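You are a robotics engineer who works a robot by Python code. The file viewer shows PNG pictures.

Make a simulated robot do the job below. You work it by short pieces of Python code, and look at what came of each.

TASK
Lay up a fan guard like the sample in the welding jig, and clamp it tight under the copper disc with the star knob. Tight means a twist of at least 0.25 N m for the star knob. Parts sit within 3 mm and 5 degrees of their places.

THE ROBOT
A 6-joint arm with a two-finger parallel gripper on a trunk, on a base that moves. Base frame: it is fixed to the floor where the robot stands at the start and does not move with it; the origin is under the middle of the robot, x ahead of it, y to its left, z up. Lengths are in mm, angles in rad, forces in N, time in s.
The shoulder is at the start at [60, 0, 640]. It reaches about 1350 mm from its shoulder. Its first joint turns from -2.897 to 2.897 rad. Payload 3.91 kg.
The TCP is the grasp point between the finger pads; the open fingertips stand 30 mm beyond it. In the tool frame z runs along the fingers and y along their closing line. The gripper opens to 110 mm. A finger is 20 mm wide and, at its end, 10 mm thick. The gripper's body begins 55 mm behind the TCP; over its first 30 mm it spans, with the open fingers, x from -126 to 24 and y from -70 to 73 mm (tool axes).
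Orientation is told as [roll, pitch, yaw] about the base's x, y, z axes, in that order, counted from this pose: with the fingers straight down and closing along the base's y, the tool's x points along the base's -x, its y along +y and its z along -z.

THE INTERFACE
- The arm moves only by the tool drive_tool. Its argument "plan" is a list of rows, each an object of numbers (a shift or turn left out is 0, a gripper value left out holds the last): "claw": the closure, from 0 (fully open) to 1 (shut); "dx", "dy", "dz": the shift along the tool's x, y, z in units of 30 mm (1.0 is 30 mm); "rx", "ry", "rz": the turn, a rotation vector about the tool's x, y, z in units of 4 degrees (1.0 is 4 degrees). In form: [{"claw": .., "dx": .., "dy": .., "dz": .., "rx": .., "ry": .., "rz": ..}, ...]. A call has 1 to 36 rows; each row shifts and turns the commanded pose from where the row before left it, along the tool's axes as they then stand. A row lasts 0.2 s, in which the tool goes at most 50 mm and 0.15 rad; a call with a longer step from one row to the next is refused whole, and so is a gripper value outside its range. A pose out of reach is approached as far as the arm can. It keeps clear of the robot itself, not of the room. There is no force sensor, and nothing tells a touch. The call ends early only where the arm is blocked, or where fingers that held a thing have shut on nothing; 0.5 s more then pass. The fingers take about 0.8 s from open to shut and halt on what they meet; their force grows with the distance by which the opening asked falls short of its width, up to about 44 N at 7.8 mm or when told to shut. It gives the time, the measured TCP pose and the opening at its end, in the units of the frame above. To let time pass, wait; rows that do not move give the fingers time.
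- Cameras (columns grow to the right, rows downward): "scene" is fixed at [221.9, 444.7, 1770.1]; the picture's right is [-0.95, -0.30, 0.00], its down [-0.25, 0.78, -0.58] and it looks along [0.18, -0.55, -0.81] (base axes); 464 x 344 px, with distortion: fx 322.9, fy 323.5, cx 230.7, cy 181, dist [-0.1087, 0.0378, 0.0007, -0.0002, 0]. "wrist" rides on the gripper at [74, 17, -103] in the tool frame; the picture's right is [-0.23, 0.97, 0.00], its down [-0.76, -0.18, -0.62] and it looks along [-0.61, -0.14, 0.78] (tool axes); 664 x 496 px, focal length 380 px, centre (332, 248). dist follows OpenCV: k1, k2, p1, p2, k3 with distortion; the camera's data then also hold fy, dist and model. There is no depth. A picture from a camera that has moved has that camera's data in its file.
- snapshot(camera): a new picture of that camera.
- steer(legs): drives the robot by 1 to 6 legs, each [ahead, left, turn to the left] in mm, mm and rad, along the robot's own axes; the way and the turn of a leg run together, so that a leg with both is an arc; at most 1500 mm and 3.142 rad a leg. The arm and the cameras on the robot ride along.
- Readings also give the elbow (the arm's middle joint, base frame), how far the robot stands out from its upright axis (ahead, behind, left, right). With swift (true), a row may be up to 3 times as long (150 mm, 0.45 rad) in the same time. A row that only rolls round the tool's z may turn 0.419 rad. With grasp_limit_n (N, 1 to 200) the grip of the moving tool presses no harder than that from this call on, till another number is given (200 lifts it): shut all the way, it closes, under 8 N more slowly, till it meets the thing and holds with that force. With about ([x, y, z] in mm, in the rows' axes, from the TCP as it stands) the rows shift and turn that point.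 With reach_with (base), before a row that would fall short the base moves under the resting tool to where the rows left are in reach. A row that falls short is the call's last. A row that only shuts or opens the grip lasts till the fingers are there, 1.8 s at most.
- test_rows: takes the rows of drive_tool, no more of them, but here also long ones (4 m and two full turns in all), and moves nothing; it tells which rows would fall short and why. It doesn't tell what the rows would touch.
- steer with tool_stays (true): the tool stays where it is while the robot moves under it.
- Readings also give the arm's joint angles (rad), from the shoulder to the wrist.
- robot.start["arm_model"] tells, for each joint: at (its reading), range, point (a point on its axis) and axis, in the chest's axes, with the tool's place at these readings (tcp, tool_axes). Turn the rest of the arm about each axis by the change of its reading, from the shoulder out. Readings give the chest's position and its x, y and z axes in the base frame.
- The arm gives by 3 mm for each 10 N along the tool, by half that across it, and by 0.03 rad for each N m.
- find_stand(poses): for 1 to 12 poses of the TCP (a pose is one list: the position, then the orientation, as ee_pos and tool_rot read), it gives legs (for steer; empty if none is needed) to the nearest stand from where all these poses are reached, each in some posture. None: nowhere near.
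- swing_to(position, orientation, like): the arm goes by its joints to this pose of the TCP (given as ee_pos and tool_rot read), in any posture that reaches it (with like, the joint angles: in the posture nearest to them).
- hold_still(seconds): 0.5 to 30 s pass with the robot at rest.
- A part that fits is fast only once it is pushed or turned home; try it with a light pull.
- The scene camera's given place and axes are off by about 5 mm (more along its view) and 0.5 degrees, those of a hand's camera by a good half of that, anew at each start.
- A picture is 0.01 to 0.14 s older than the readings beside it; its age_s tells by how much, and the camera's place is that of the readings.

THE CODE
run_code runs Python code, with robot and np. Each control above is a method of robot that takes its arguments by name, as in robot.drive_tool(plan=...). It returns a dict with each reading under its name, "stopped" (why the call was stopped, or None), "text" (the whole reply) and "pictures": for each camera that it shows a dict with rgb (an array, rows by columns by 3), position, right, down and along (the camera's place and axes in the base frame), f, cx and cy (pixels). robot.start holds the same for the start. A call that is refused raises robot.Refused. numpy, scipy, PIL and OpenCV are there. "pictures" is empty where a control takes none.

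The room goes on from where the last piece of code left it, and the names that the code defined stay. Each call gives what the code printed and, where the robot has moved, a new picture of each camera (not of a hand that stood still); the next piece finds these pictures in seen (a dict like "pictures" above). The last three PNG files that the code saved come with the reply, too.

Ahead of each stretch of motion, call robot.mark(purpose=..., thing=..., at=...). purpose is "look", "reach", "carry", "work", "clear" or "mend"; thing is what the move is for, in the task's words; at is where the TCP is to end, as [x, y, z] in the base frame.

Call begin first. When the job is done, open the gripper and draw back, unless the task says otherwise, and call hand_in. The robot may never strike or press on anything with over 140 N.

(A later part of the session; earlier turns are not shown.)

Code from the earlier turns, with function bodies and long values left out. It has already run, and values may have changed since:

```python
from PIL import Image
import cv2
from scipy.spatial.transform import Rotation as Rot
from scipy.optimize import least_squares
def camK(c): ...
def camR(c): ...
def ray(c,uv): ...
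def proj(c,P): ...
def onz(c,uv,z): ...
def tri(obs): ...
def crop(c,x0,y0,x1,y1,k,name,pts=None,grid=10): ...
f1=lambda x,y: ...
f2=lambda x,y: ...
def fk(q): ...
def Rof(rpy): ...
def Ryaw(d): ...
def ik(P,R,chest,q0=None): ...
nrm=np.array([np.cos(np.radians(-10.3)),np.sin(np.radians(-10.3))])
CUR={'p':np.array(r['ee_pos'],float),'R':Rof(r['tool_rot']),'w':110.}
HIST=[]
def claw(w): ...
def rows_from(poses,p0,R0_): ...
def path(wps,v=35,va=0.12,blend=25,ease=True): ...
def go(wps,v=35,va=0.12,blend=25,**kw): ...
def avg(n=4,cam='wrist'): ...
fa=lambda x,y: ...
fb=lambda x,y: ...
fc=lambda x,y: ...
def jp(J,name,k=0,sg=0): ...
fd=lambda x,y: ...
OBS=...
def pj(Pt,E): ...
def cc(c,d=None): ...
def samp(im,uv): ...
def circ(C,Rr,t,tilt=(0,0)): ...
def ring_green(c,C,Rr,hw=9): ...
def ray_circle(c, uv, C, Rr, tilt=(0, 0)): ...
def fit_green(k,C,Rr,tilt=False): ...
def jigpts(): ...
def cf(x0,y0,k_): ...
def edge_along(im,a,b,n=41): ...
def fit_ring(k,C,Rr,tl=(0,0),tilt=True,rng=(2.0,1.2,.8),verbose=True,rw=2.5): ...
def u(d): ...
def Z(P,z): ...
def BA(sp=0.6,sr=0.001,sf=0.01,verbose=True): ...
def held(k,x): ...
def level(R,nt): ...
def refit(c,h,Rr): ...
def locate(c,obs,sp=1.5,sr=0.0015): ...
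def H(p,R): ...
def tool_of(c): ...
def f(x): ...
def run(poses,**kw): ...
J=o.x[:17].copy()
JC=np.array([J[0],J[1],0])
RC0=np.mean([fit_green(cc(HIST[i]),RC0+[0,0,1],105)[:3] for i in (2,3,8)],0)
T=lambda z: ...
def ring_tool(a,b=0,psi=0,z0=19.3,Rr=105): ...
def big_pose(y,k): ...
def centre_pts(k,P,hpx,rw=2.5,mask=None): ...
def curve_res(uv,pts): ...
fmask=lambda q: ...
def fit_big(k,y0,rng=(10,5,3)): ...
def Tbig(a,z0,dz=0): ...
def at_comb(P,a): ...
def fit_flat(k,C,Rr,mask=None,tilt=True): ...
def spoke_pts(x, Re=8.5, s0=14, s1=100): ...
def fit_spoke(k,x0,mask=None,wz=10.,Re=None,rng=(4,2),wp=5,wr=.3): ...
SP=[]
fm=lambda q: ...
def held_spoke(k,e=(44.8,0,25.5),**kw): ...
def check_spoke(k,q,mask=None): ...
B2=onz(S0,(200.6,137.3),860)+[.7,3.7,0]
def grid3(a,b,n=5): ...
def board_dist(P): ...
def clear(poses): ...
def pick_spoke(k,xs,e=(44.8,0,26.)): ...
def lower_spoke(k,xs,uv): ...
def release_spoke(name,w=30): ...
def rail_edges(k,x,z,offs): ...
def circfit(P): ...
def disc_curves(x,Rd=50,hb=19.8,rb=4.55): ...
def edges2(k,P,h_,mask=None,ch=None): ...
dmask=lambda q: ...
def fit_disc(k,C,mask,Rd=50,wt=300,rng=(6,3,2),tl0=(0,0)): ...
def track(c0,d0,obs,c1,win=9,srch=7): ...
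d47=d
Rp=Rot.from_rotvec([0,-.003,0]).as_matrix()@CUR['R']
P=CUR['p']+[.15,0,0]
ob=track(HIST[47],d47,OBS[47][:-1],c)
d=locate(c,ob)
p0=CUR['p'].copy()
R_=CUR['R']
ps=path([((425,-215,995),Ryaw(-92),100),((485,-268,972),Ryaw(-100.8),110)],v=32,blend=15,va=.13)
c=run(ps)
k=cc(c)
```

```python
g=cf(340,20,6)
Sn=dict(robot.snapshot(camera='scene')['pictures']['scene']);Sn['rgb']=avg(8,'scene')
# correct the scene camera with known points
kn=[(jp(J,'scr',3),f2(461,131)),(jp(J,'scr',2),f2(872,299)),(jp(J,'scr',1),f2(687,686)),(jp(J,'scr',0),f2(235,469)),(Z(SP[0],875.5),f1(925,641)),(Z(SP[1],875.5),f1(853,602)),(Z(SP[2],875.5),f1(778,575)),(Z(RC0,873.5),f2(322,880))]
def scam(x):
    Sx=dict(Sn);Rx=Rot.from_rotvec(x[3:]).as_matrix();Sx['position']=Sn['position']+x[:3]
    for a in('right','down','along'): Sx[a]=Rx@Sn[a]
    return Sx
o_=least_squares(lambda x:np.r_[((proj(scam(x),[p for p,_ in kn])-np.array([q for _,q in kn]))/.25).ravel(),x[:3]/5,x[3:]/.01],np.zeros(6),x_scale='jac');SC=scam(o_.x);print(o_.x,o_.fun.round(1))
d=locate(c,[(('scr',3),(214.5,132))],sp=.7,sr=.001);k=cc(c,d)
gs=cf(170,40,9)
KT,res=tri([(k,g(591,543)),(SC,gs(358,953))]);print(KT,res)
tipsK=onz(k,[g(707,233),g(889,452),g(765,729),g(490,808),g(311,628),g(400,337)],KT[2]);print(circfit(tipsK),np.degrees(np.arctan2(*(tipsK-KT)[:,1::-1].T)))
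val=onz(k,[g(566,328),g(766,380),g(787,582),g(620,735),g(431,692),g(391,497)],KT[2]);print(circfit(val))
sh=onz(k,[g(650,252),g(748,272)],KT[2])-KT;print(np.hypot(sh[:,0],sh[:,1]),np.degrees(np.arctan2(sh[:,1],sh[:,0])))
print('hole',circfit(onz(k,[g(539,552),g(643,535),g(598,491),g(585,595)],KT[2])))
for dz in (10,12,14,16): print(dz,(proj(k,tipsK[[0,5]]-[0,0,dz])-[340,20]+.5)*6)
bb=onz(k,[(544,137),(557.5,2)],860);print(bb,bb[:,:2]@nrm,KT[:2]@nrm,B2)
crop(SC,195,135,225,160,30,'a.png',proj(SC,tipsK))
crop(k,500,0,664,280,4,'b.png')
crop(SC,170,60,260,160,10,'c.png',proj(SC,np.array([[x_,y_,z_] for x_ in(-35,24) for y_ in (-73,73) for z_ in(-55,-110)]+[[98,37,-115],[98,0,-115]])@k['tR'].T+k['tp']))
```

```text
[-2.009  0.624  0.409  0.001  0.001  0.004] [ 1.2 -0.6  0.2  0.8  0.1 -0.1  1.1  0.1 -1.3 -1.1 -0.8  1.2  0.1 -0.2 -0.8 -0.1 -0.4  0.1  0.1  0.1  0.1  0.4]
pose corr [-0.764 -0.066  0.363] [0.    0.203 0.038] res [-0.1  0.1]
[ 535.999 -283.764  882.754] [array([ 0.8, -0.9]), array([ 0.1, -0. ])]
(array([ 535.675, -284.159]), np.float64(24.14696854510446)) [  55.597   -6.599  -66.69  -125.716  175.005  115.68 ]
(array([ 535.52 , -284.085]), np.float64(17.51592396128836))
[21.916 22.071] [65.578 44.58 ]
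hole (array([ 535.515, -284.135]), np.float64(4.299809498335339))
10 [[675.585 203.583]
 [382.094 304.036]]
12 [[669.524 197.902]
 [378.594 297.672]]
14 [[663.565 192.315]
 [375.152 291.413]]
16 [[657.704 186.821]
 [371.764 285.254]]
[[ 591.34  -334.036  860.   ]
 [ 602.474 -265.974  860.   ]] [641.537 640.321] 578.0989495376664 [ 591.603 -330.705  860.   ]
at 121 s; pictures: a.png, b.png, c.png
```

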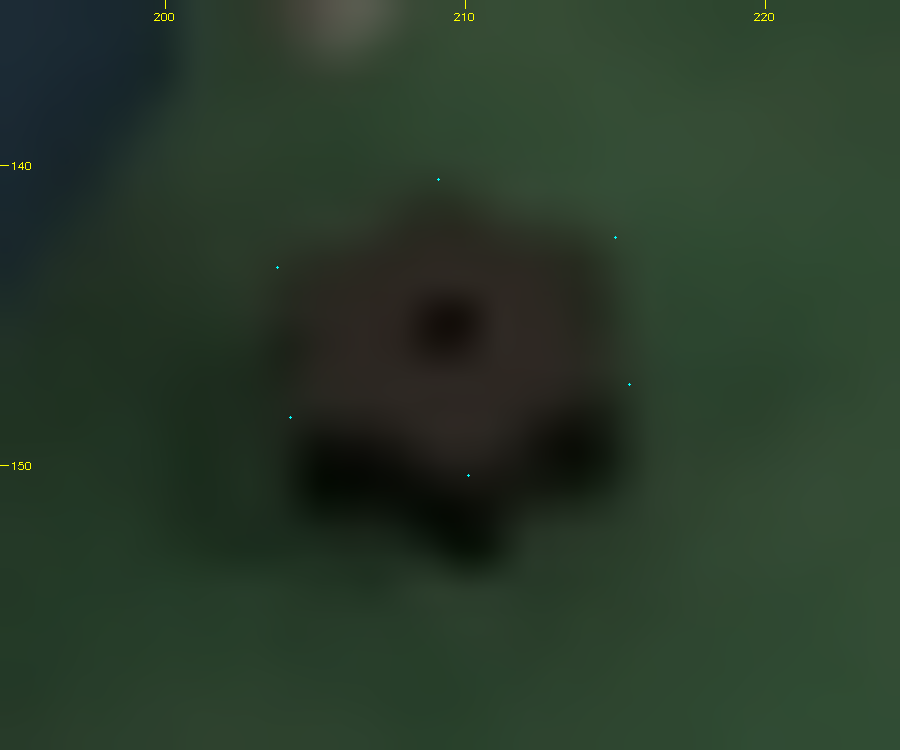

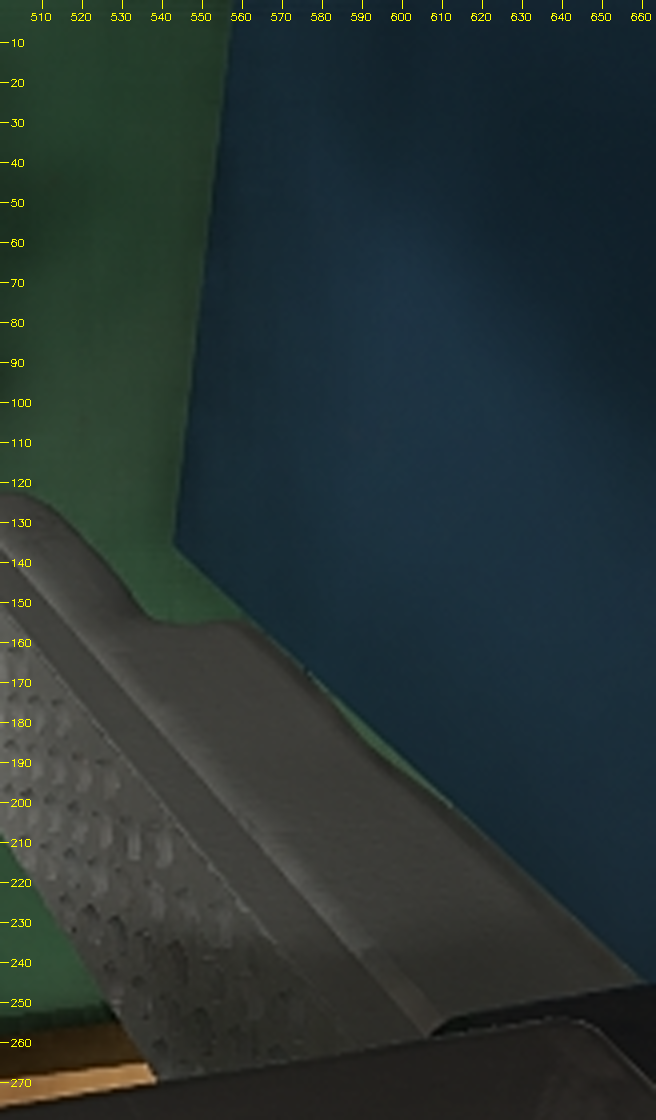

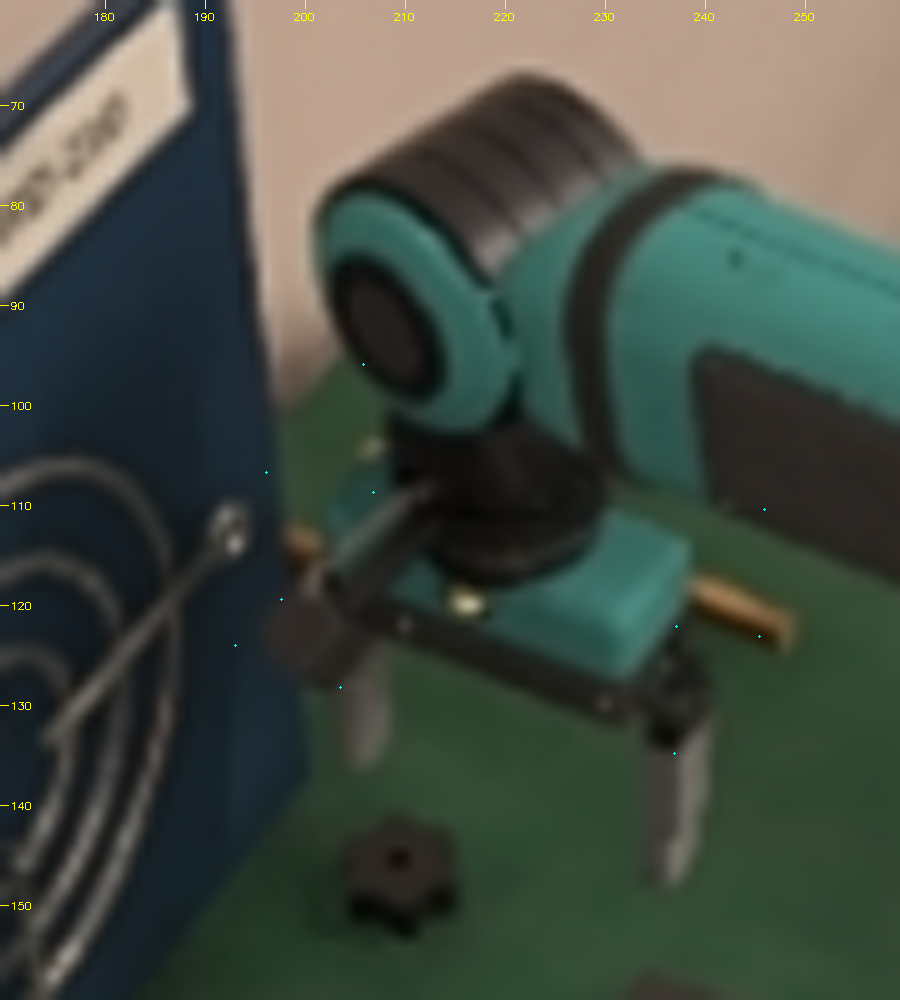

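```python
def on_tool(cam,kk,uv,ax,val):
    o__=kk['tR'].T@(cam['position']-kk['tp']);d_=kk['tR'].T@ray(cam,uv);return o__+d_*(val-o__[ax])/d_[ax]
for uv in [(42,349),(643,254),(0,452),(663,378)]: print('rail',on_tool(k,k,uv,0,24))
gq=cf(170,60,10)
for p in [(625,642),(625,682),(620,728)]: print('box front',on_tool(SC,k,gq(*p),0,22))
print('box back',on_tool(SC,k,gq(692,548),0,-22),on_tool(SC,k,gq(330,515),2,-100),on_tool(SC,k,gq(362,472),2,-100))
print('sample eye',[ (lambda d_:SC['position']+d_*((641-o__)-SC['position'][:2]@nrm)/(d_[:2]@nrm))(ray(SC,gq(232,528))) for o__ in (0,10,20)])
k19=cc(HIST[19]);print('low eye',tri([(k19,(509.5,272)),(SC,f1(528,881))]))
pts=fk(c['q'])[2];p_,_,_=fk(c['q']);Wc=pts[5]-p_+k['tp'];az=-np.degrees(c['q'][0])
tt=np.radians(np.arange(0,360,6.));ov=[]
for sgn in(-1,1): ov.append(Wc+sgn*42*u(az+90)+42*(np.outer(np.cos(tt),u(az))+np.outer(np.sin(tt),[0,0,1])))
bx=grid3((-22,-56,-100),(22,56,-57),12);bx=bx[((abs(bx[:,0])>21.9).astype(int)+(abs(bx[:,1])>55.9)+(abs(bx[:,2]+78.5)>21.4))>=2]
crop(SC,170,60,260,160,10,'c.png',proj(SC,np.vstack(ov+[bx@k['tR'].T+k['tp']])))
ga=cf(195,135,30);KT,res=tri([(k,g(591,543)),(SC,ga(447,325))]);print(KT,res)
```

```text
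rail [ 24.    -53.533 -56.488]
rail [ 24.     54.249 -56.521]
rail [ 24.    -47.417 -76.302]
rail [ 24.     44.543 -76.745]
box front [ 22.    -54.418 -92.954]
box front [ 22.    -54.447 -75.672]
box front [ 22.    -52.681 -54.327]
box back [-22.    -54.594 -96.086] [  22.521   51.16  -100.   ] [   0.501   52.694 -100.   ]
sample eye [array([ 596.598, -302.102, 1011.864]), array([ 589.128, -287.28 , 1026.908]), array([ 581.657, -272.458, 1041.952])]
low eye (array([ 616.181, -154.16 ,  888.914]), [array([-0.1,  0.9]), array([0. , 0.3])])
[ 535.751 -283.55   883.512] [array([ 0.5, -0.6]), array([ 0.1, -0. ])]
at 121 s; pictures: c.png
```

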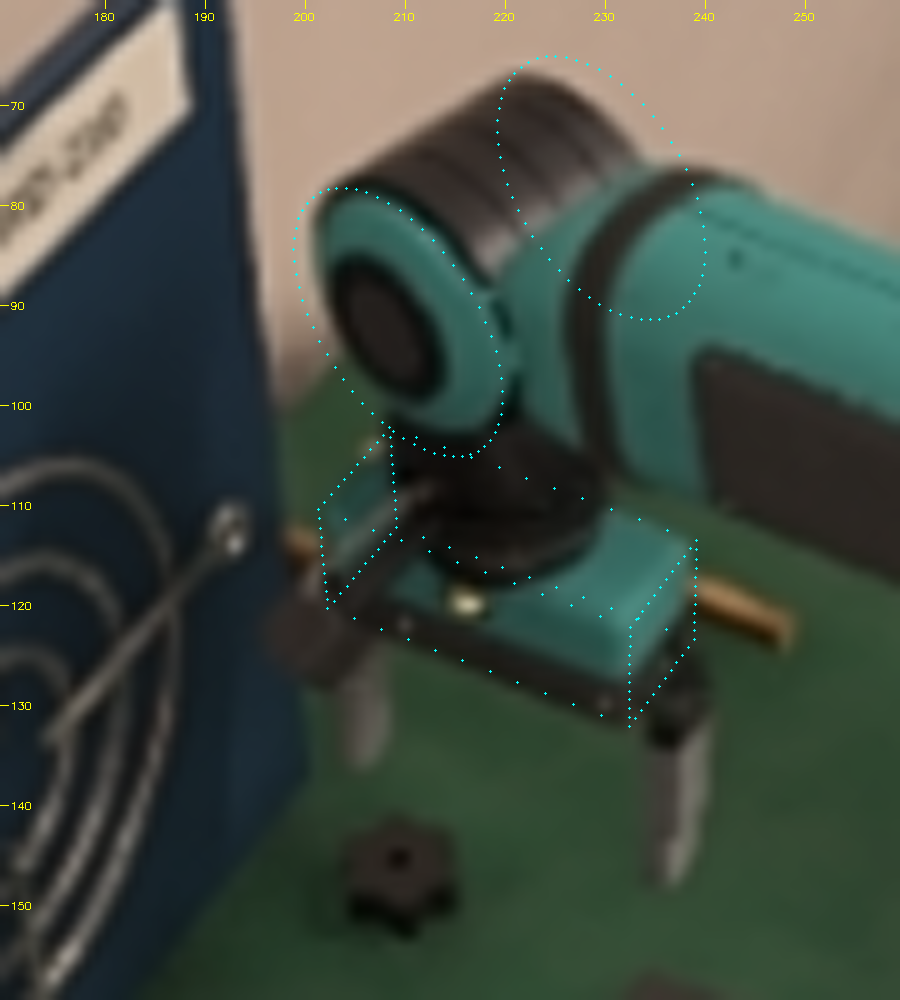

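```python
KT=onz(k,g(591,543),884.5);print(KT)
Rk=Ryaw(-96);ey=u(-6)
G=Z(KT,899.5)+[.3,1,0]
ps=path([(Z(G-30*ey,935),Rk,110),(Z(G-23*ey,916),None,110),(Z(G-18*ey,901),None,98),(Z(G-8*ey,899.5),None,78)],v=13,blend=4)
for P,R_,w in ps: print(P.round(1),round(w),'finger to board',round(641-P[:2]@nrm-w/2-18),'finger to knob',round(w/2-(G-P)@ey-24,1))
robot.mark(purpose='reach',thing='star knob',at=(G-3*ey).tolist())
c=run(ps);c['rgb']=avg(4);k=cc(c)
crop(k,240,80,460,280,5,'a.png')
Sn=dict(SC);Sn['rgb']=avg(4,'scene');crop(Sn,160,70,250,170,10,'c.png')
```

```text
[ 535.336 -283.332  884.5  ]
[ 488.7 -270.   965.5] 110 finger to board 39 finger to knob -17.0
[ 494.8 -273.3  954.6] 110 finger to board 32 finger to knob -10.6
[ 500.9 -276.5  943.8] 110 finger to board 26 finger to knob -4.2
[ 506.6 -279.2  932.7] 110 finger to board 20 finger to knob 1.8
[ 511.1 -279.7  920.7] 110 finger to board 15 finger to knob 6.3
[ 515.2 -280.2  908.5] 104 finger to board 14 finger to knob 7.5
[ 522.6 -281.   900.3] 88 finger to board 14 finger to knob 7.0
[ 527.7 -281.5  899.5] 78 finger to board 14 finger to knob 7.0
53 stop None t 123.4 cmd [ 527.7 -281.5  899.5] err [ 0.  -0.2 -0.3] rot err mrad [ 1.  2. -2.] w 77.9 q [0.429, 0.155, 0.0, 1.702, 0.002, 1.283, 1.248]
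at 124 s; pictures: scene, wrist, a.png, c.png
```

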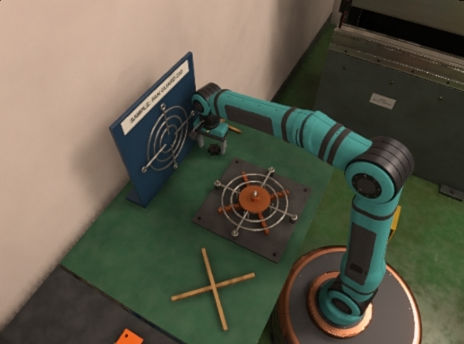

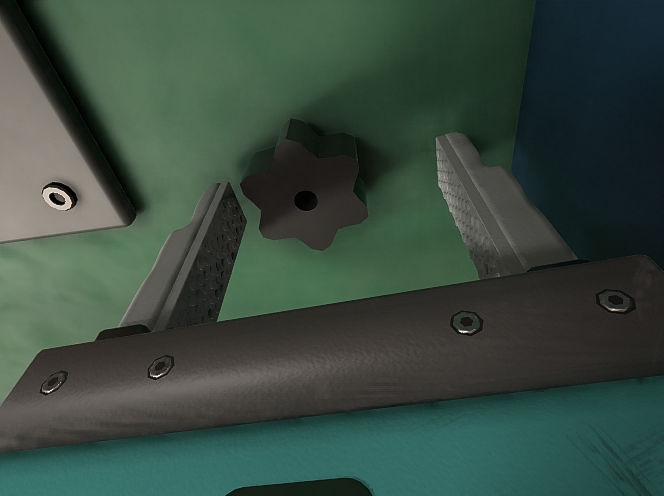

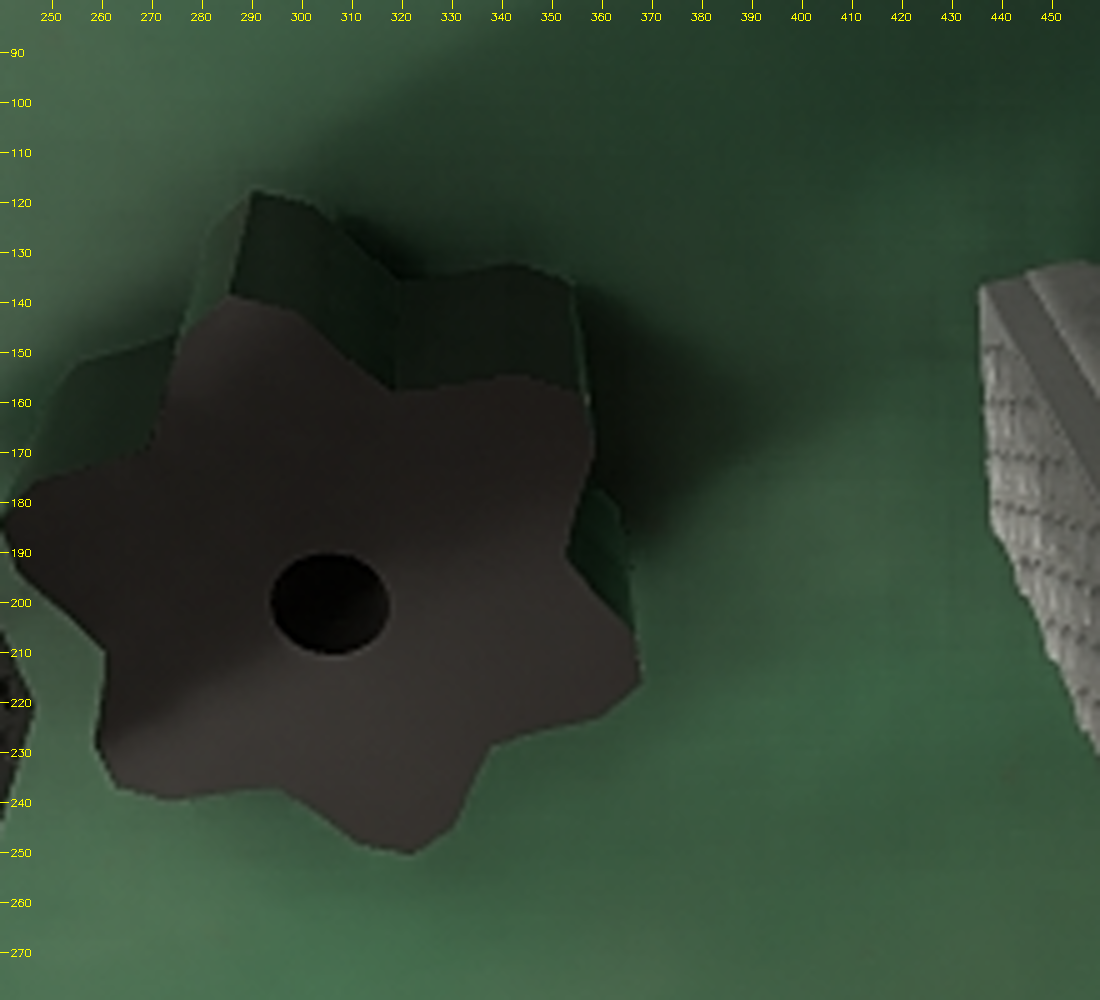

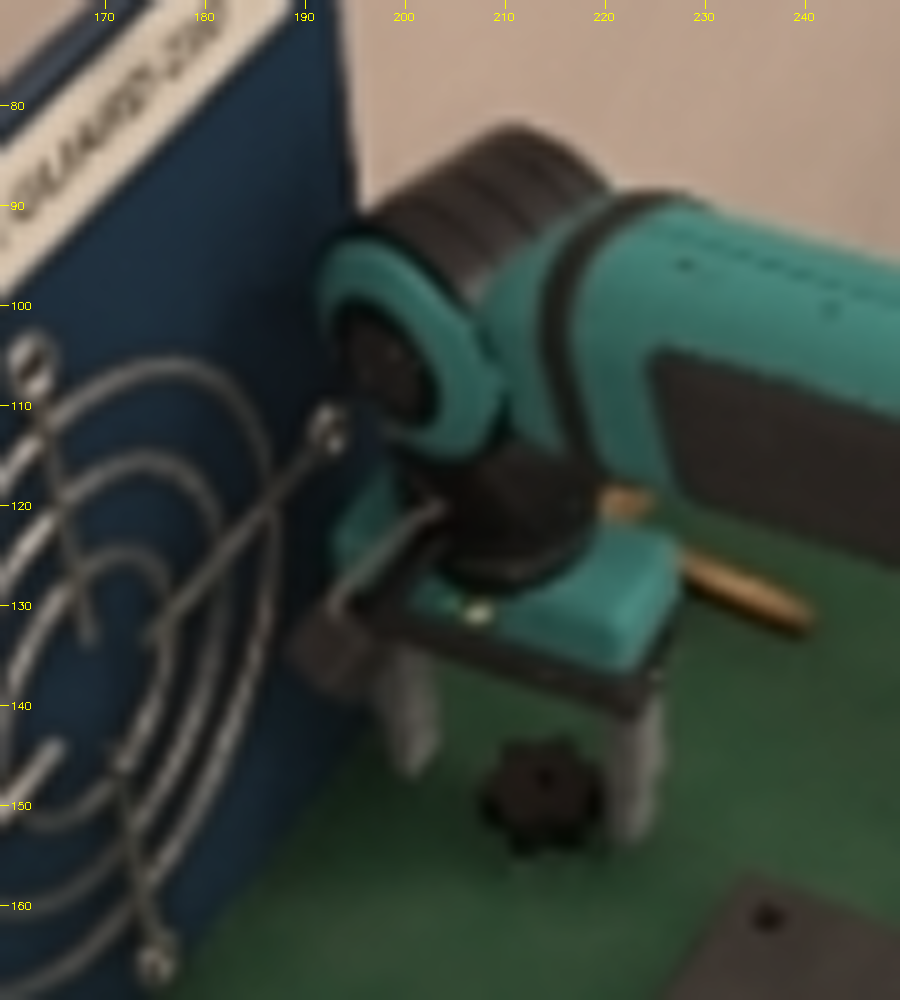

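```python
g5=cf(240,80,5)
def knob_model(x):
    R=Rot.from_rotvec([x[4],x[5],0]).as_matrix()
    def pt(kind,i=0):
        r_,a,z={'c':(0,0,0),'t':(24.,0,0),'v':(17.4,30,0),'b':(24.,0,-x[6])}[kind]
        return x[:3]+R@(r_*u(x[3]+60*i+a)+[0,0,z])
    return pt
def fit_knob(k,obs,x0,wt=100):
    def f(x):
        m=knob_model(x);return np.r_[(proj(k,[m(*a) for a,_ in obs])-np.array([b for _,b in obs])).ravel(),x[4:6]*wt,(x[6]-18)*.05]
    o_=least_squares(f,np.r_[x0,0,0,18],x_scale='jac');x=o_.x
    print('knob',x[:4].round(2),np.degrees(x[4:6]).round(2),x[6].round(1),'rms',o_.fun.std().round(2),'in tool',(k['tR'].T@(x[:3]-k['tp'])).round(2));return x
KO=[(('c',),g5(330,604)),(('t',0),g5(585,392)),(('t',1),g5(229,294)),(('t',2),g5(-2,522)),(('t',3),g5(117,789)),(('t',4),g5(412,855)),(('t',5),g5(645,684)),(('v',0),g5(393,391)),(('v',1),g5(152,446)),(('v',2),g5(105,652)),(('v',3),g5(282,788)),(('v',4),g5(492,745)),(('v',5),g5(566,556)),(('b',0),g5(573,285)),(('b',1),g5(251,190))]
xk=fit_knob(k,KO,[518,-281,884.5,25])
k52=cc(HIST[52],d)
fit_knob(k52,[(('c',),g(591,543))]+[(('t',-i),p) for i,p in enumerate([g(707,233),g(889,452),g(765,729),g(490,808),g(311,628),g(400,337)])]+[(('b',0),g(652,180))],[535,-283,884.5,55]);
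```

```text
knob [ 518.26 -277.79  883.62   24.5 ] [ 0.04 -0.  ] 18.2 rms 0.37 in tool [ 2.82 -9.75 15.57]
knob [ 535.48 -283.69  883.65   54.53] [-0.12 -0.03] 18.8 rms 0.24 in tool [-3.98 52.8  88.62]
at 124 s; pictures: none, as the robot has not moved
```

```python
P=CUR['p']+CUR['R']@[2.8,-9.7,1.5];R_=Ryaw(-95.4)
robot.mark(purpose='reach',thing='star knob',at=P.tolist())
c=run([((P+CUR['p'])/2,R_,None),(P,R_,70),(P,R_,62),(P,R_,0)]);assert 37<c['w']<44
c['rgb']=avg(3);crop(c,240,80,460,280,5,'b.png')
robot.mark(purpose='carry',thing='star knob',at=Z(JC,981).tolist())
G=Z(JC,989)+[-.7,0,0]
ps=path([(Z(P-14*ey,925),None,None),((455,-255,965),Ryaw(-90),None),((395,-205,995),Ryaw(-50),None),((345,-140,1005),Ryaw(50),None),(Z(G+[1,-2,0],1003),Ryaw(135),None),(G,Ryaw(147.4),None)],v=30,blend=12,va=.147)
HAND=np.vstack([grid3((-35,-55,-100),(24,55,-55),7),grid3((60,0,-130),(98,37,-92)),grid3((-140,-30,-170),(-60,30,-65)),grid3((-48,-48,-250),(48,48,-130))])
print(clear(ps[1:]),robot.test_rows(plan=rows_from(ps[:36],CUR['p'],CUR['R']))['text'])
```

```text
54 stop None t 125.7 cmd [ 518.3 -277.7  898. ] err [-0.1 -0.3  0.5] rot err mrad [ 3.  4. -3.] w 46.7 q [0.431, 0.14, 0.0, 1.724, 0.003, 1.279, 1.237]
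Traceback (most recent call last):
  File "code70", line 4, in <module>
    c=run([((P+CUR['p'])/2,R_,None),(P,R_,70),(P,R_,62),(P,R_,0)]);assert 37<c['w']<44
                                                                          ^^^^^^^^^^^^
AssertionError
at 126 s; pictures: scene, wrist
```

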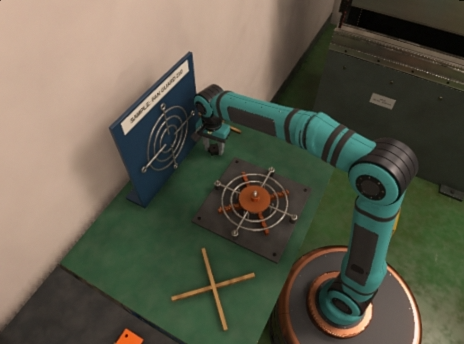

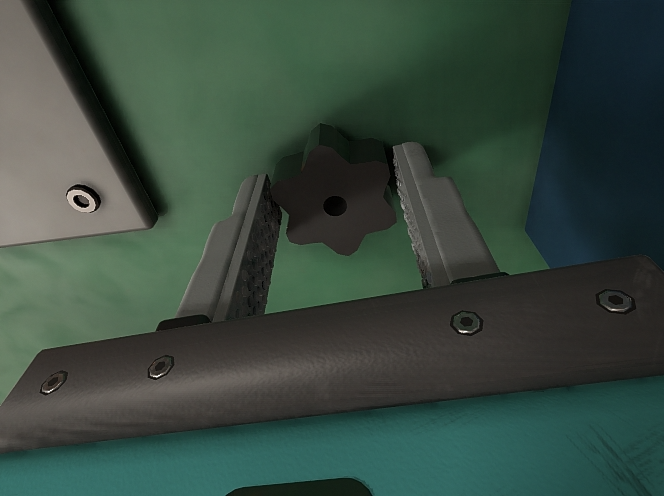

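```python
c['rgb']=avg(4);k=cc(c)
def knob_outline(x,n=4):
    R=Rot.from_rotvec([x[4],x[5],0]).as_matrix();V=[]
    for i in range(6):
        for r_,a in ((24,0),(21.9,10.5),(17.4,30),(21.9,49.5)): V.append(r_*u(x[3]+60*i+a))
    V=np.array(V+[V[0]]);return x[:3]+np.vstack([np.linspace(V[i],V[i+1],n,endpoint=False) for i in range(24)])@R.T
kk=dict(k);kk['rgb']=np.clip(255*(k['rgb']/255.)**.6,0,255).astype(np.uint8)
crop(kk,240,80,460,280,5,'b.png',proj(k,knob_outline(xk,1)))
G=Z(JC,989)+[-.7,0,0]
ps=path([(Z(P-14*ey,925),None,None),((455,-255,965),Ryaw(-88),None),((395,-205,995),Ryaw(-45),None),((345,-140,1005),Ryaw(50),None),(Z(G+[1,-2,0],1003),Ryaw(135),None),(G,Ryaw(147.4),None)],v=30,blend=12,va=.145)
HAND=np.vstack([grid3((-35,-55,-100),(24,55,-55),7),grid3((60,0,-130),(98,37,-92)),grid3((-140,-30,-170),(-60,30,-65)),grid3((-48,-48,-250),(48,48,-130))])
print(clear(ps[1:]),robot.test_rows(plan=rows_from(ps[:36],CUR['p'],CUR['R']))['text'])
print([round(board_dist(HAND@R.T+P_)) for P_,R,_ in ps])
```

```text
32 rows; hand 32.0 arm 34.0 q7 -2.82 1.19
32.39105494294242 every row is in reach
[14, 32, 53, 70, 81, 86, 74, 64, 63, 63, 65, 70, 78, 81, 86, 94, 105, 118, 134, 153, 173, 193, 206, 214, 215, 217, 216, 217, 218, 216, 210, 204, 203]
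at 126 s; pictures: scene, wrist, b.png
```

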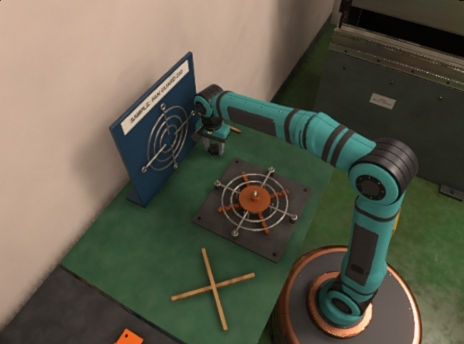

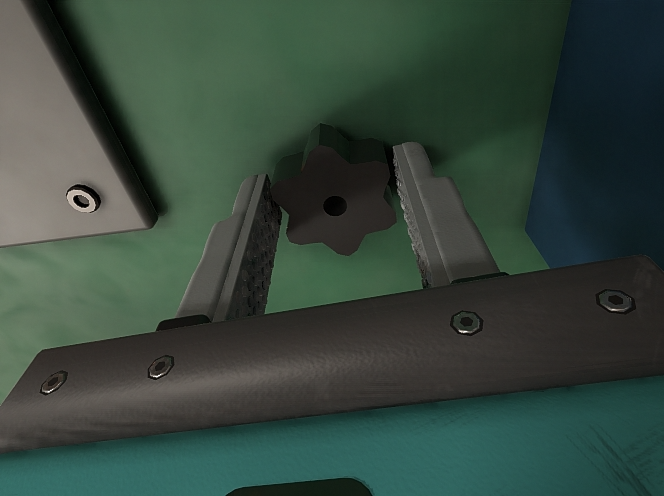

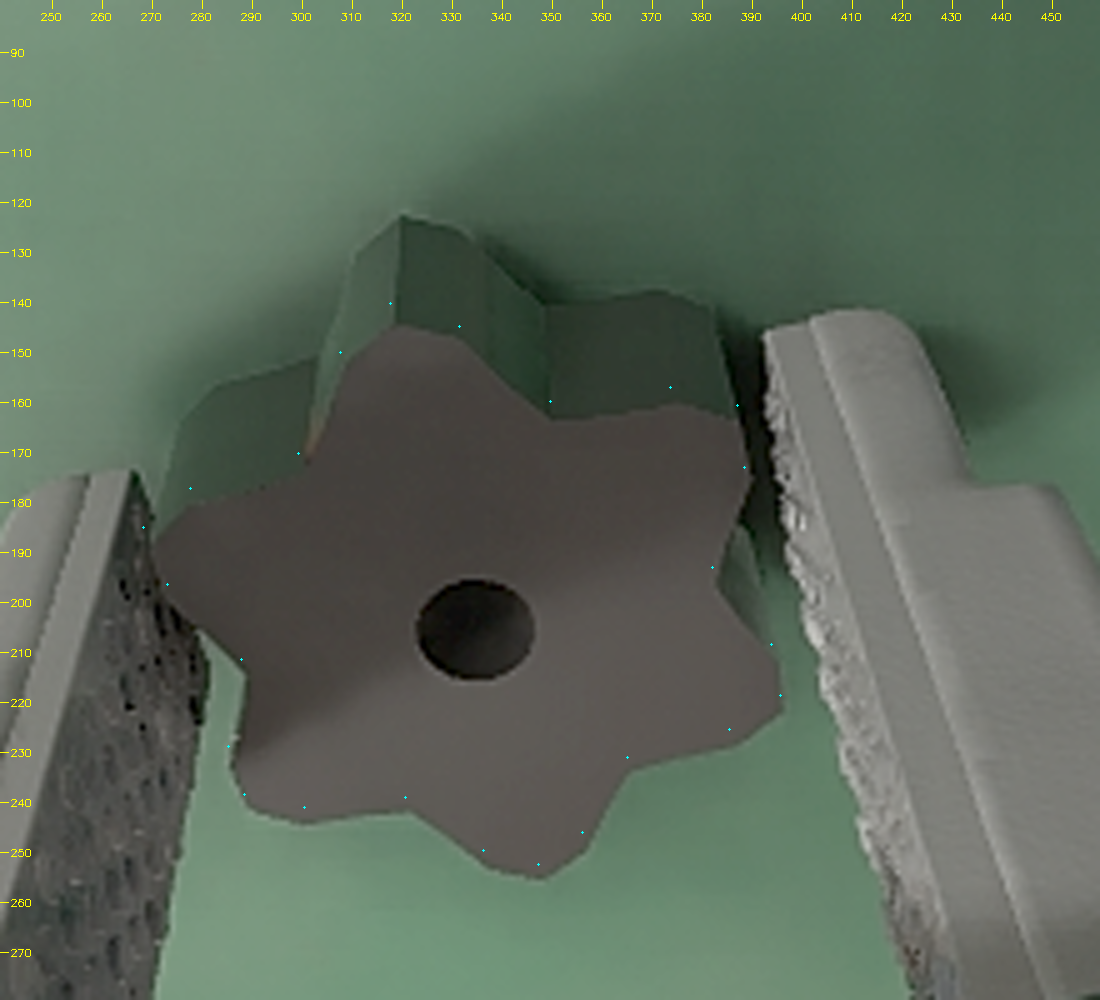

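```python
KO=[(('c',),g5(475,630)),(('t',0),g5(739,420)),(('t',1),g5(395,324)),(('t',2),g5(148,548)),(('t',3),g5(250,811)),(('t',4),g5(544,880)),(('t',5),g5(783,713)),(('v',0),g5(552,420)),(('v',1),g5(305,474)),(('v',2),g5(247,678)),(('v',3),g5(410,812)),(('v',4),g5(630,773)),(('v',5),g5(718,586)),(('b',0),g5(713,309)),(('b',1),g5(402,215))]
xk=fit_knob(k,KO,[518,-281,884.5,25]);hk=k['tR'].T@(xk[:3]-k['tp']);nk=k['tR'].T@[0,0,1];print(hk,nk);CK=c
robot.mark(purpose='carry',thing='star knob',at=Z(JC,981).tolist())
c=run(ps);c['rgb']=avg(4);k=cc(c)
crop(k,0,0,340,330,4,'a.png',proj(k,jigpts()),grid=20);crop(k,324,0,664,330,4,'b.png',np.vstack([proj(k,jigpts()),[b for _,b in KO]]),grid=20)
```

```text
knob [ 518.21 -279.02  884.12   24.67] [-0.03  0.  ] 18.9 rms 0.25 in tool [-1.04  0.09 14.42]
[-1.038  0.088 14.424] [ 0.003 -0.004 -1.   ]
55 stop None t 132.7 cmd [ 316.2 -101.   989. ] err [0.9 0.7 2. ] rot err mrad [ 2. -0. -7.] w 46.7 q [0.243, -0.3, 0.0, 1.997, 0.002, 1.445, -2.81]
at 133 s; pictures: scene, wrist, a.png, b.png
```

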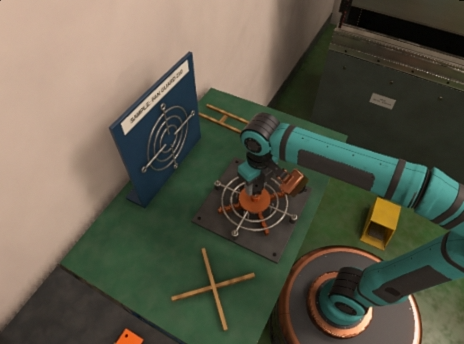

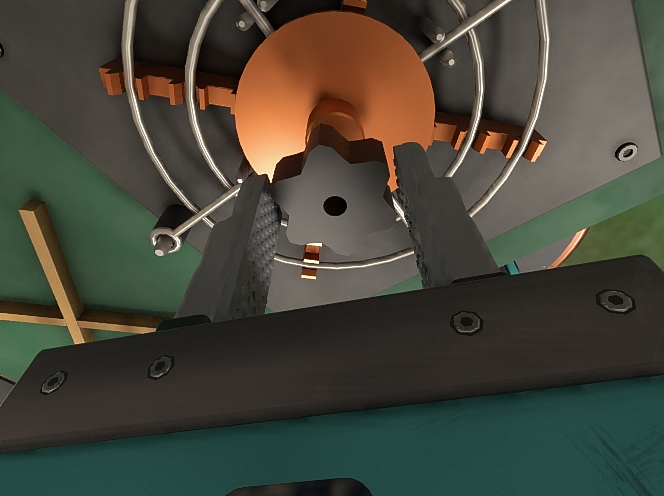

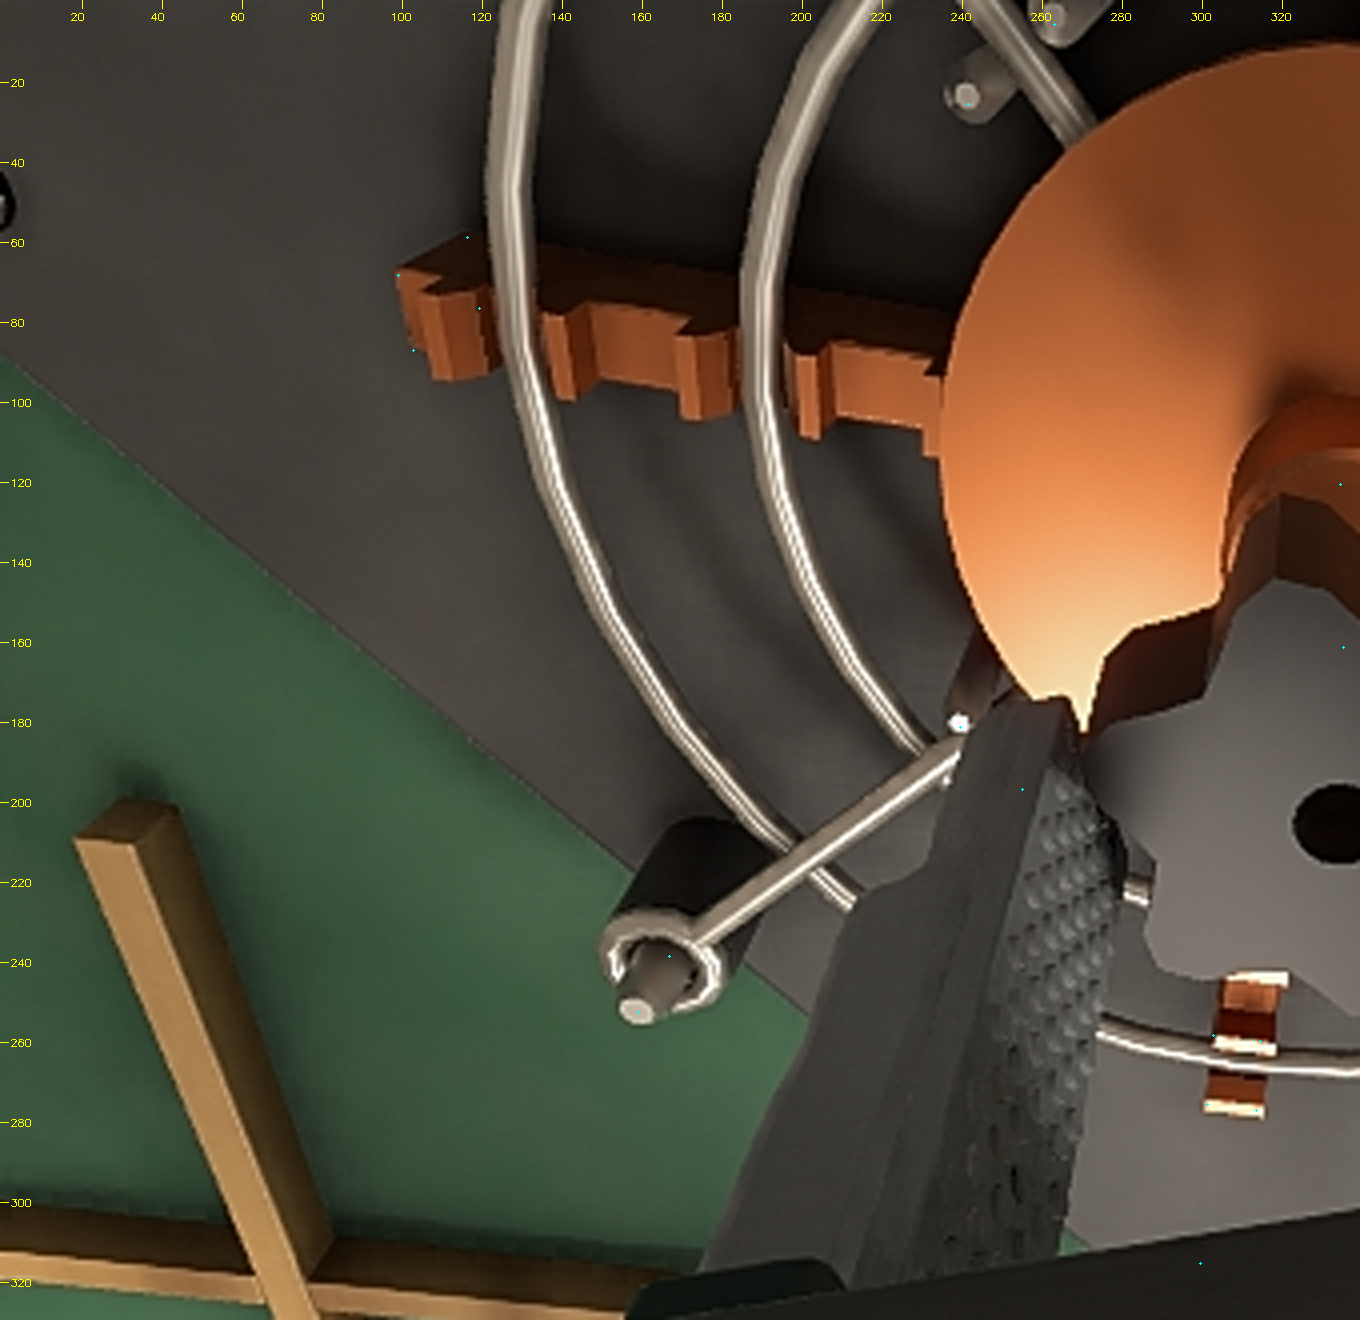

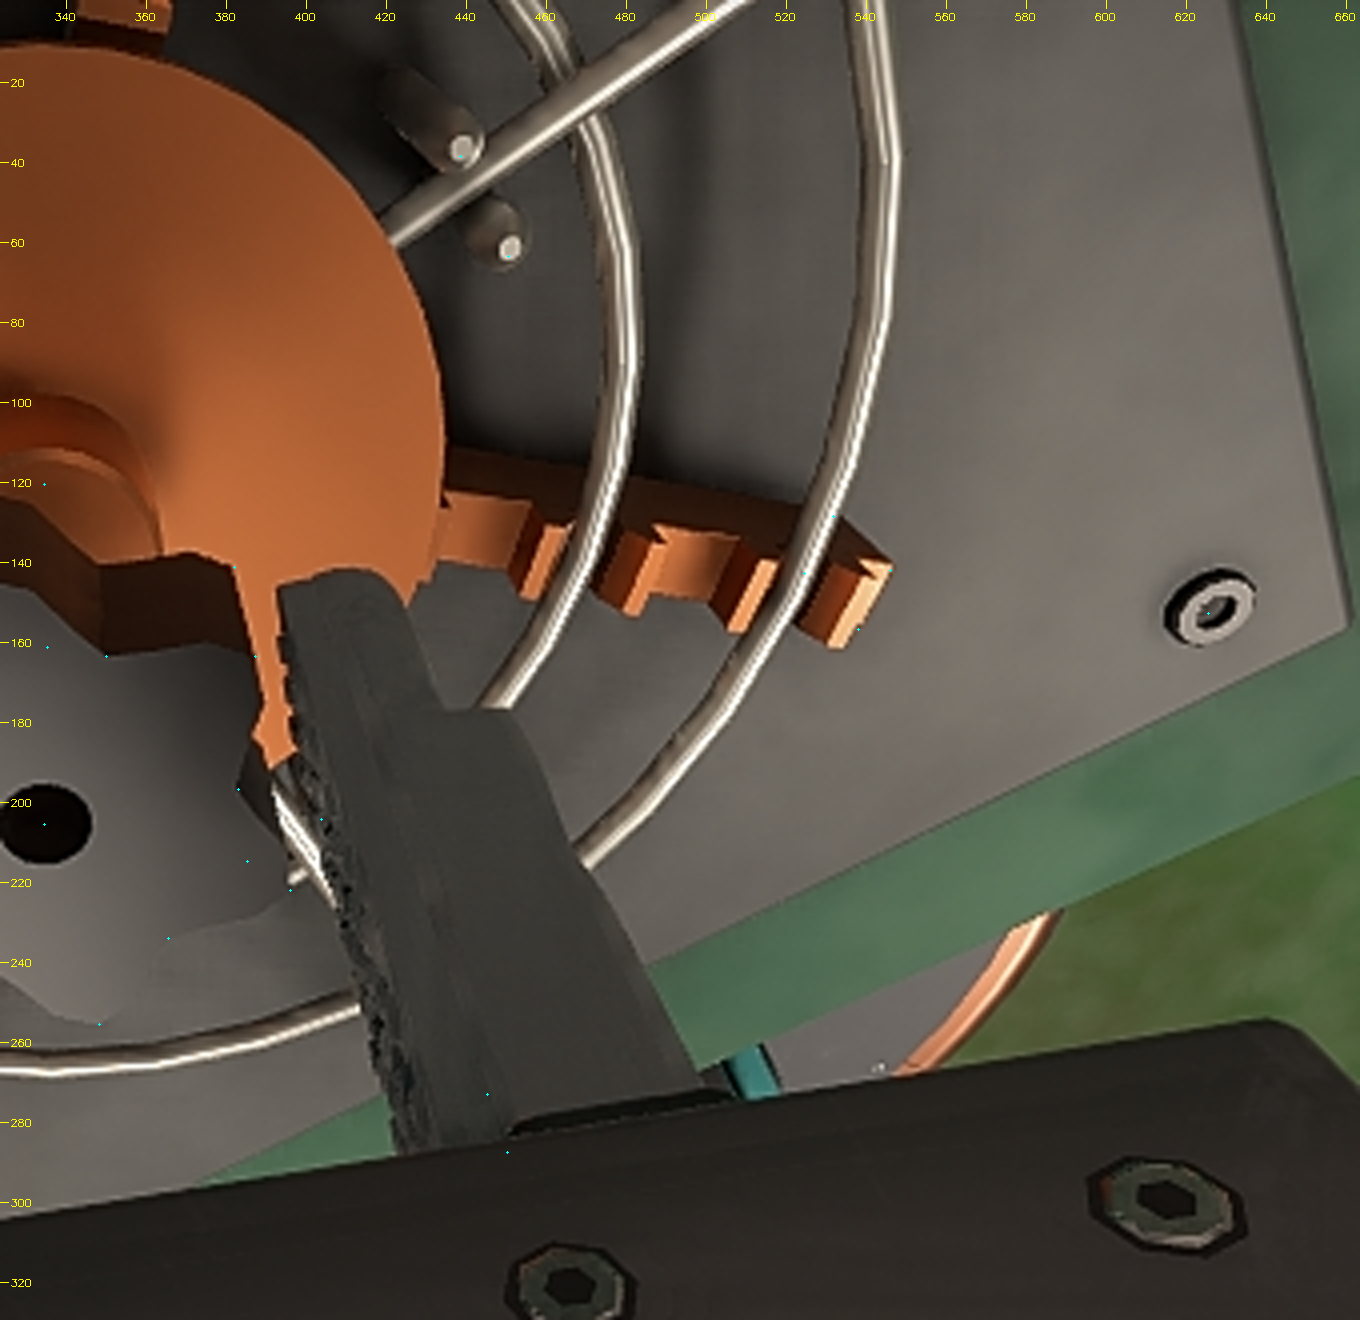

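```python
ga,gb=cf(0,0,4),cf(324,0,4)
OBS[55]=[(('g',0,1),ga(966,95)),(('g',0,-1),ga(1053,15)),(('g',3,1),gb(462,148)),(('g',3,-1),gb(510,248)),(('post',1),ga(635,1010)),(('scr',2),gb(1215,610)),(('ct',0,-1),ga(394,268)),(('ct',2,1),gb(893,563)),(('cb',0,-1),ga(464,231)),(('g',1,-1),ga(959,722))]
d55=d=locate(c,OBS[55]);k=cc(c,d)
kb_=hk-nk*24
er=k['tp']+k['tR']@kb_-jp(J,'stud');print(er,k['tR']@nk)
P=CUR['p']-Z(er,0)*.85;Rp=CUR['R']
c=run([(P+[0,0,-z],Rp,None) for z in (3,er[2]-1.5)]);c['rgb']=avg(3)
def where(c,ref=55,dref=None):
    ob=track(HIST[ref],d55 if dref is None else dref,OBS[ref],c);d=locate(c,ob);k=cc(c,d);er=k['tp']+k['tR']@kb_-jp(J,'stud');print(len(ob),'knob foot - stud tip',er,'true-cmd',k['tp']-c['cmd'][0]);return k,er
k,er=where(c)
```

```text
pose corr [-0.653  0.598 -0.388] [ 0.441 -0.564 -0.333] res [-0.1 -0.  -0.1 -0.2  0.  -0.2  0.2  0.   0.2 -0.1 -0.4 -0.2  0.   0.2  0.2  0.5 -0.1  0.  -0.1  0.1]
[-1.477  1.895  8.228] [ 0.004 -0.001  1.   ]
56 stop None t 134.1 cmd [ 317.4 -102.6  982.3] err [0.1 0.8 2.8] rot err mrad [ 1.  2. -0.] w 46.7 q [0.246, -0.297, 0.0, 2.005, 0.002, 1.433, -2.82]
pose corr [-0.223  0.65  -1.214] [ 1.216 -1.243 -0.014] res [-0.   0.  -0.4 -0.3  0.2 -0.1  0.2  0.1  0.3  0.2 -0.5 -0.2 -0.   0.1  0.1  0.3  0.3 -0.3 -0.1  0.4]
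10 knob foot - stud tip [-0.567  0.365  1.479] true-cmd [-0.078  1.437  1.59 ]
at 134 s; pictures: scene, wrist
```

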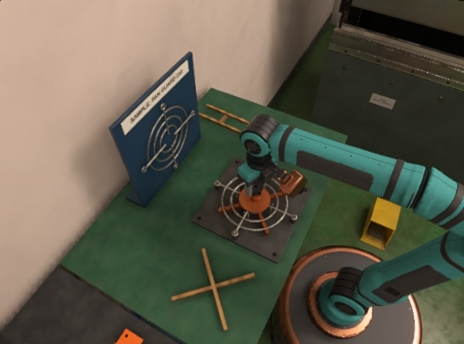

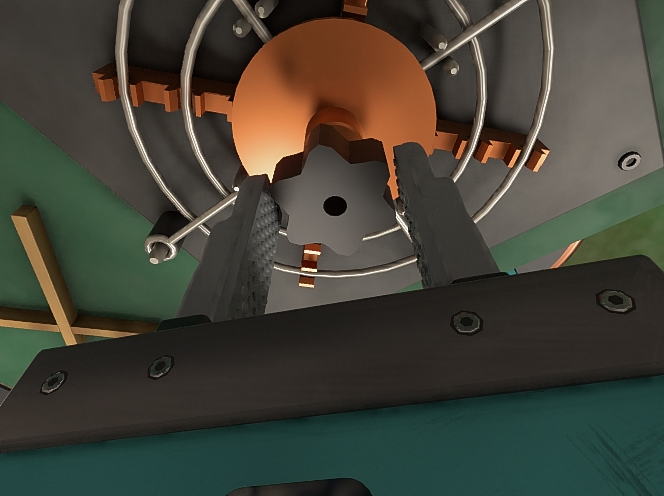

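```python
P=CUR['p']-Z(er,0)*.85
c=run([(P+[0,0,-z],Rp,None) for z in (1,3,5,6.5)]);c['rgb']=avg(3)
k,er=where(c)
def hole(c):
    im=c['rgb'][170:245,305:365].astype(float).mean(2);bg=np.median(im);m=(im<bg*.55).astype(np.uint8)
    n,l,st,ce=cv2.connectedComponentsWithStats(m);i=l[35,30] or 1+st[1:,4].argmax();return (ce[i]+[305,170]).round(2),st[i,4]
print([hole(h_) for h_ in HIST[55:]])
```

```text
57 stop None t 135.2 cmd [ 317.9 -102.9  975.8] err [0.3 1.3 1.8] rot err mrad [ 0.  1. -1.] w 46.7 q [0.248, -0.295, 0.0, 2.018, 0.002, 1.421, -2.822]
pose corr [-0.432 -0.247 -0.309] [ 0.789 -1.18   0.869] res [-0.1  0.2 -0.3 -0.2  0.2  0.1  0.1 -0.1  0.   0.3 -0.4 -0.4 -0.3  0.3  0.1  0.1  0.8 -0.8 -0.   0.6]
10 knob foot - stud tip [-0.118 -0.393 -5.145] true-cmd [-0.121  1.048  1.467]
[(array([334.69, 205.59]), np.int32(373)), (array([334.66, 205.59]), np.int32(374)), (array([334.69, 205.59]), np.int32(373))]
at 135 s; pictures: scene, wrist
```

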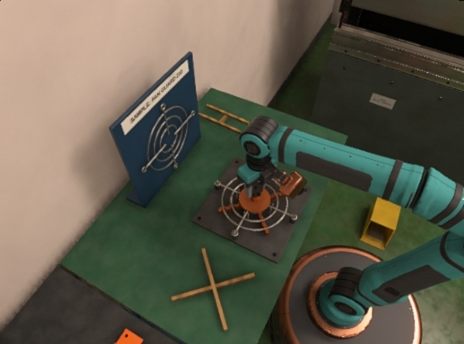

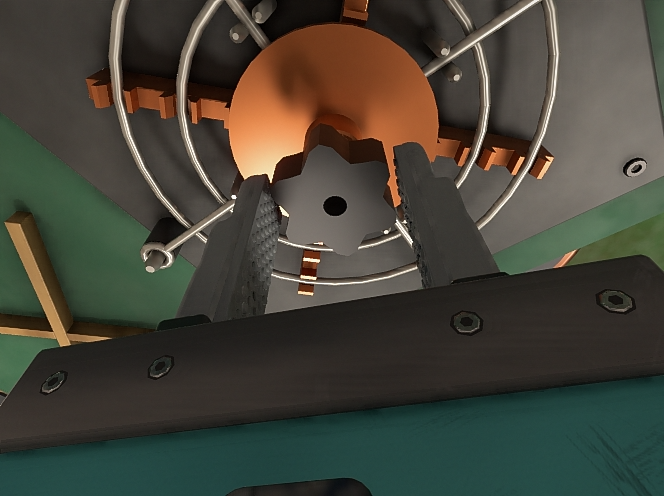

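```python
P=CUR['p']+[0.05,.2,0]
c=run([(P+[0,0,-z],Rp,None) for z in (2,4,5.5)]);c['rgb']=avg(3)
k,er=where(c);print(hole(c))
```

```text
58 stop None t 136.0 cmd [ 318.  -102.7  970.3] err [0.8 0.2 2.1] rot err mrad [ 1.  1. -1.] w 46.7 q [0.248, -0.295, 0.0, 2.026, 0.002, 1.41, -2.822]
pose corr [-1.244  0.536 -0.959] [ 0.045 -0.119  0.481] res [-0.1  0.3 -0.7 -0.2  0.2  0.3  0.2 -0.1  0.   0.6 -0.4 -0.4 -0.3  0.1  0.2 -0.   1.3 -1.  -0.4  0.4]
10 knob foot - stud tip [ -0.415  -0.452 -10.927] true-cmd [-0.425  0.766  1.184]
(array([334.69, 205.59]), np.int32(373))
at 136 s; pictures: scene, wrist
```

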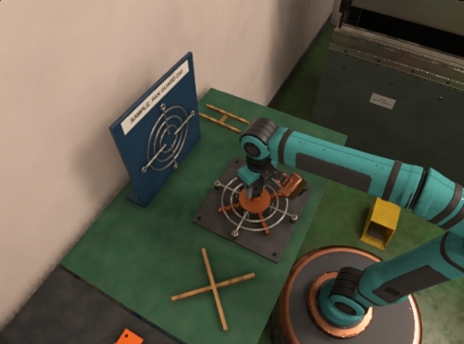

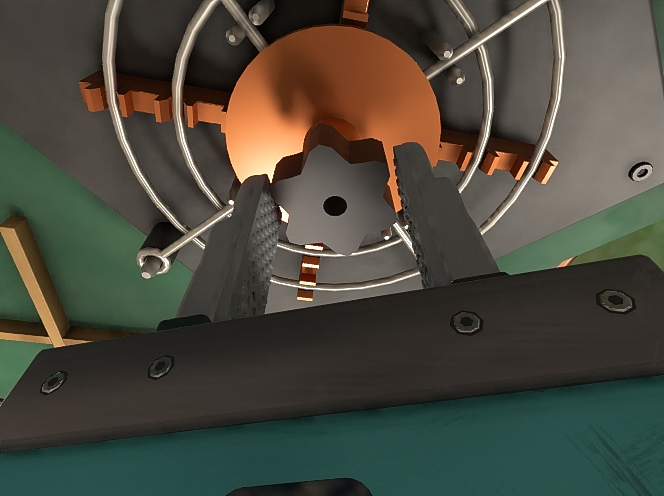

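```python
P=CUR['p']+[0.2,.2,0]
c=run([(P+[0,0,-z],Rp,None) for z in (2,4,5.5)]);c['rgb']=avg(3)
k,er=where(c);print(hole(c))
```

```text
59 stop None t 136.7 cmd [ 318.2 -102.5  964.8] err [0.3 1.1 3.2] rot err mrad [1. 1. 0.] w 46.7 q [0.246, -0.293, 0.0, 2.033, 0.002, 1.403, -2.82]
pose corr [-0.867  0.057 -0.534] [-0.136  0.662 -0.85 ] res [-0.4  0.1 -0.6 -0.2  0.3  0.4  0.3 -0.2 -0.1  0.6 -0.5 -0.4 -0.4  0.2  0.   0.   1.8 -1.2 -0.4  0.6]
10 knob foot - stud tip [ -0.433   0.161 -14.943] true-cmd [-0.61   1.19   2.667]
(array([334.8 , 205.64]), np.int32(371))
at 137 s; pictures: scene, wrist
```

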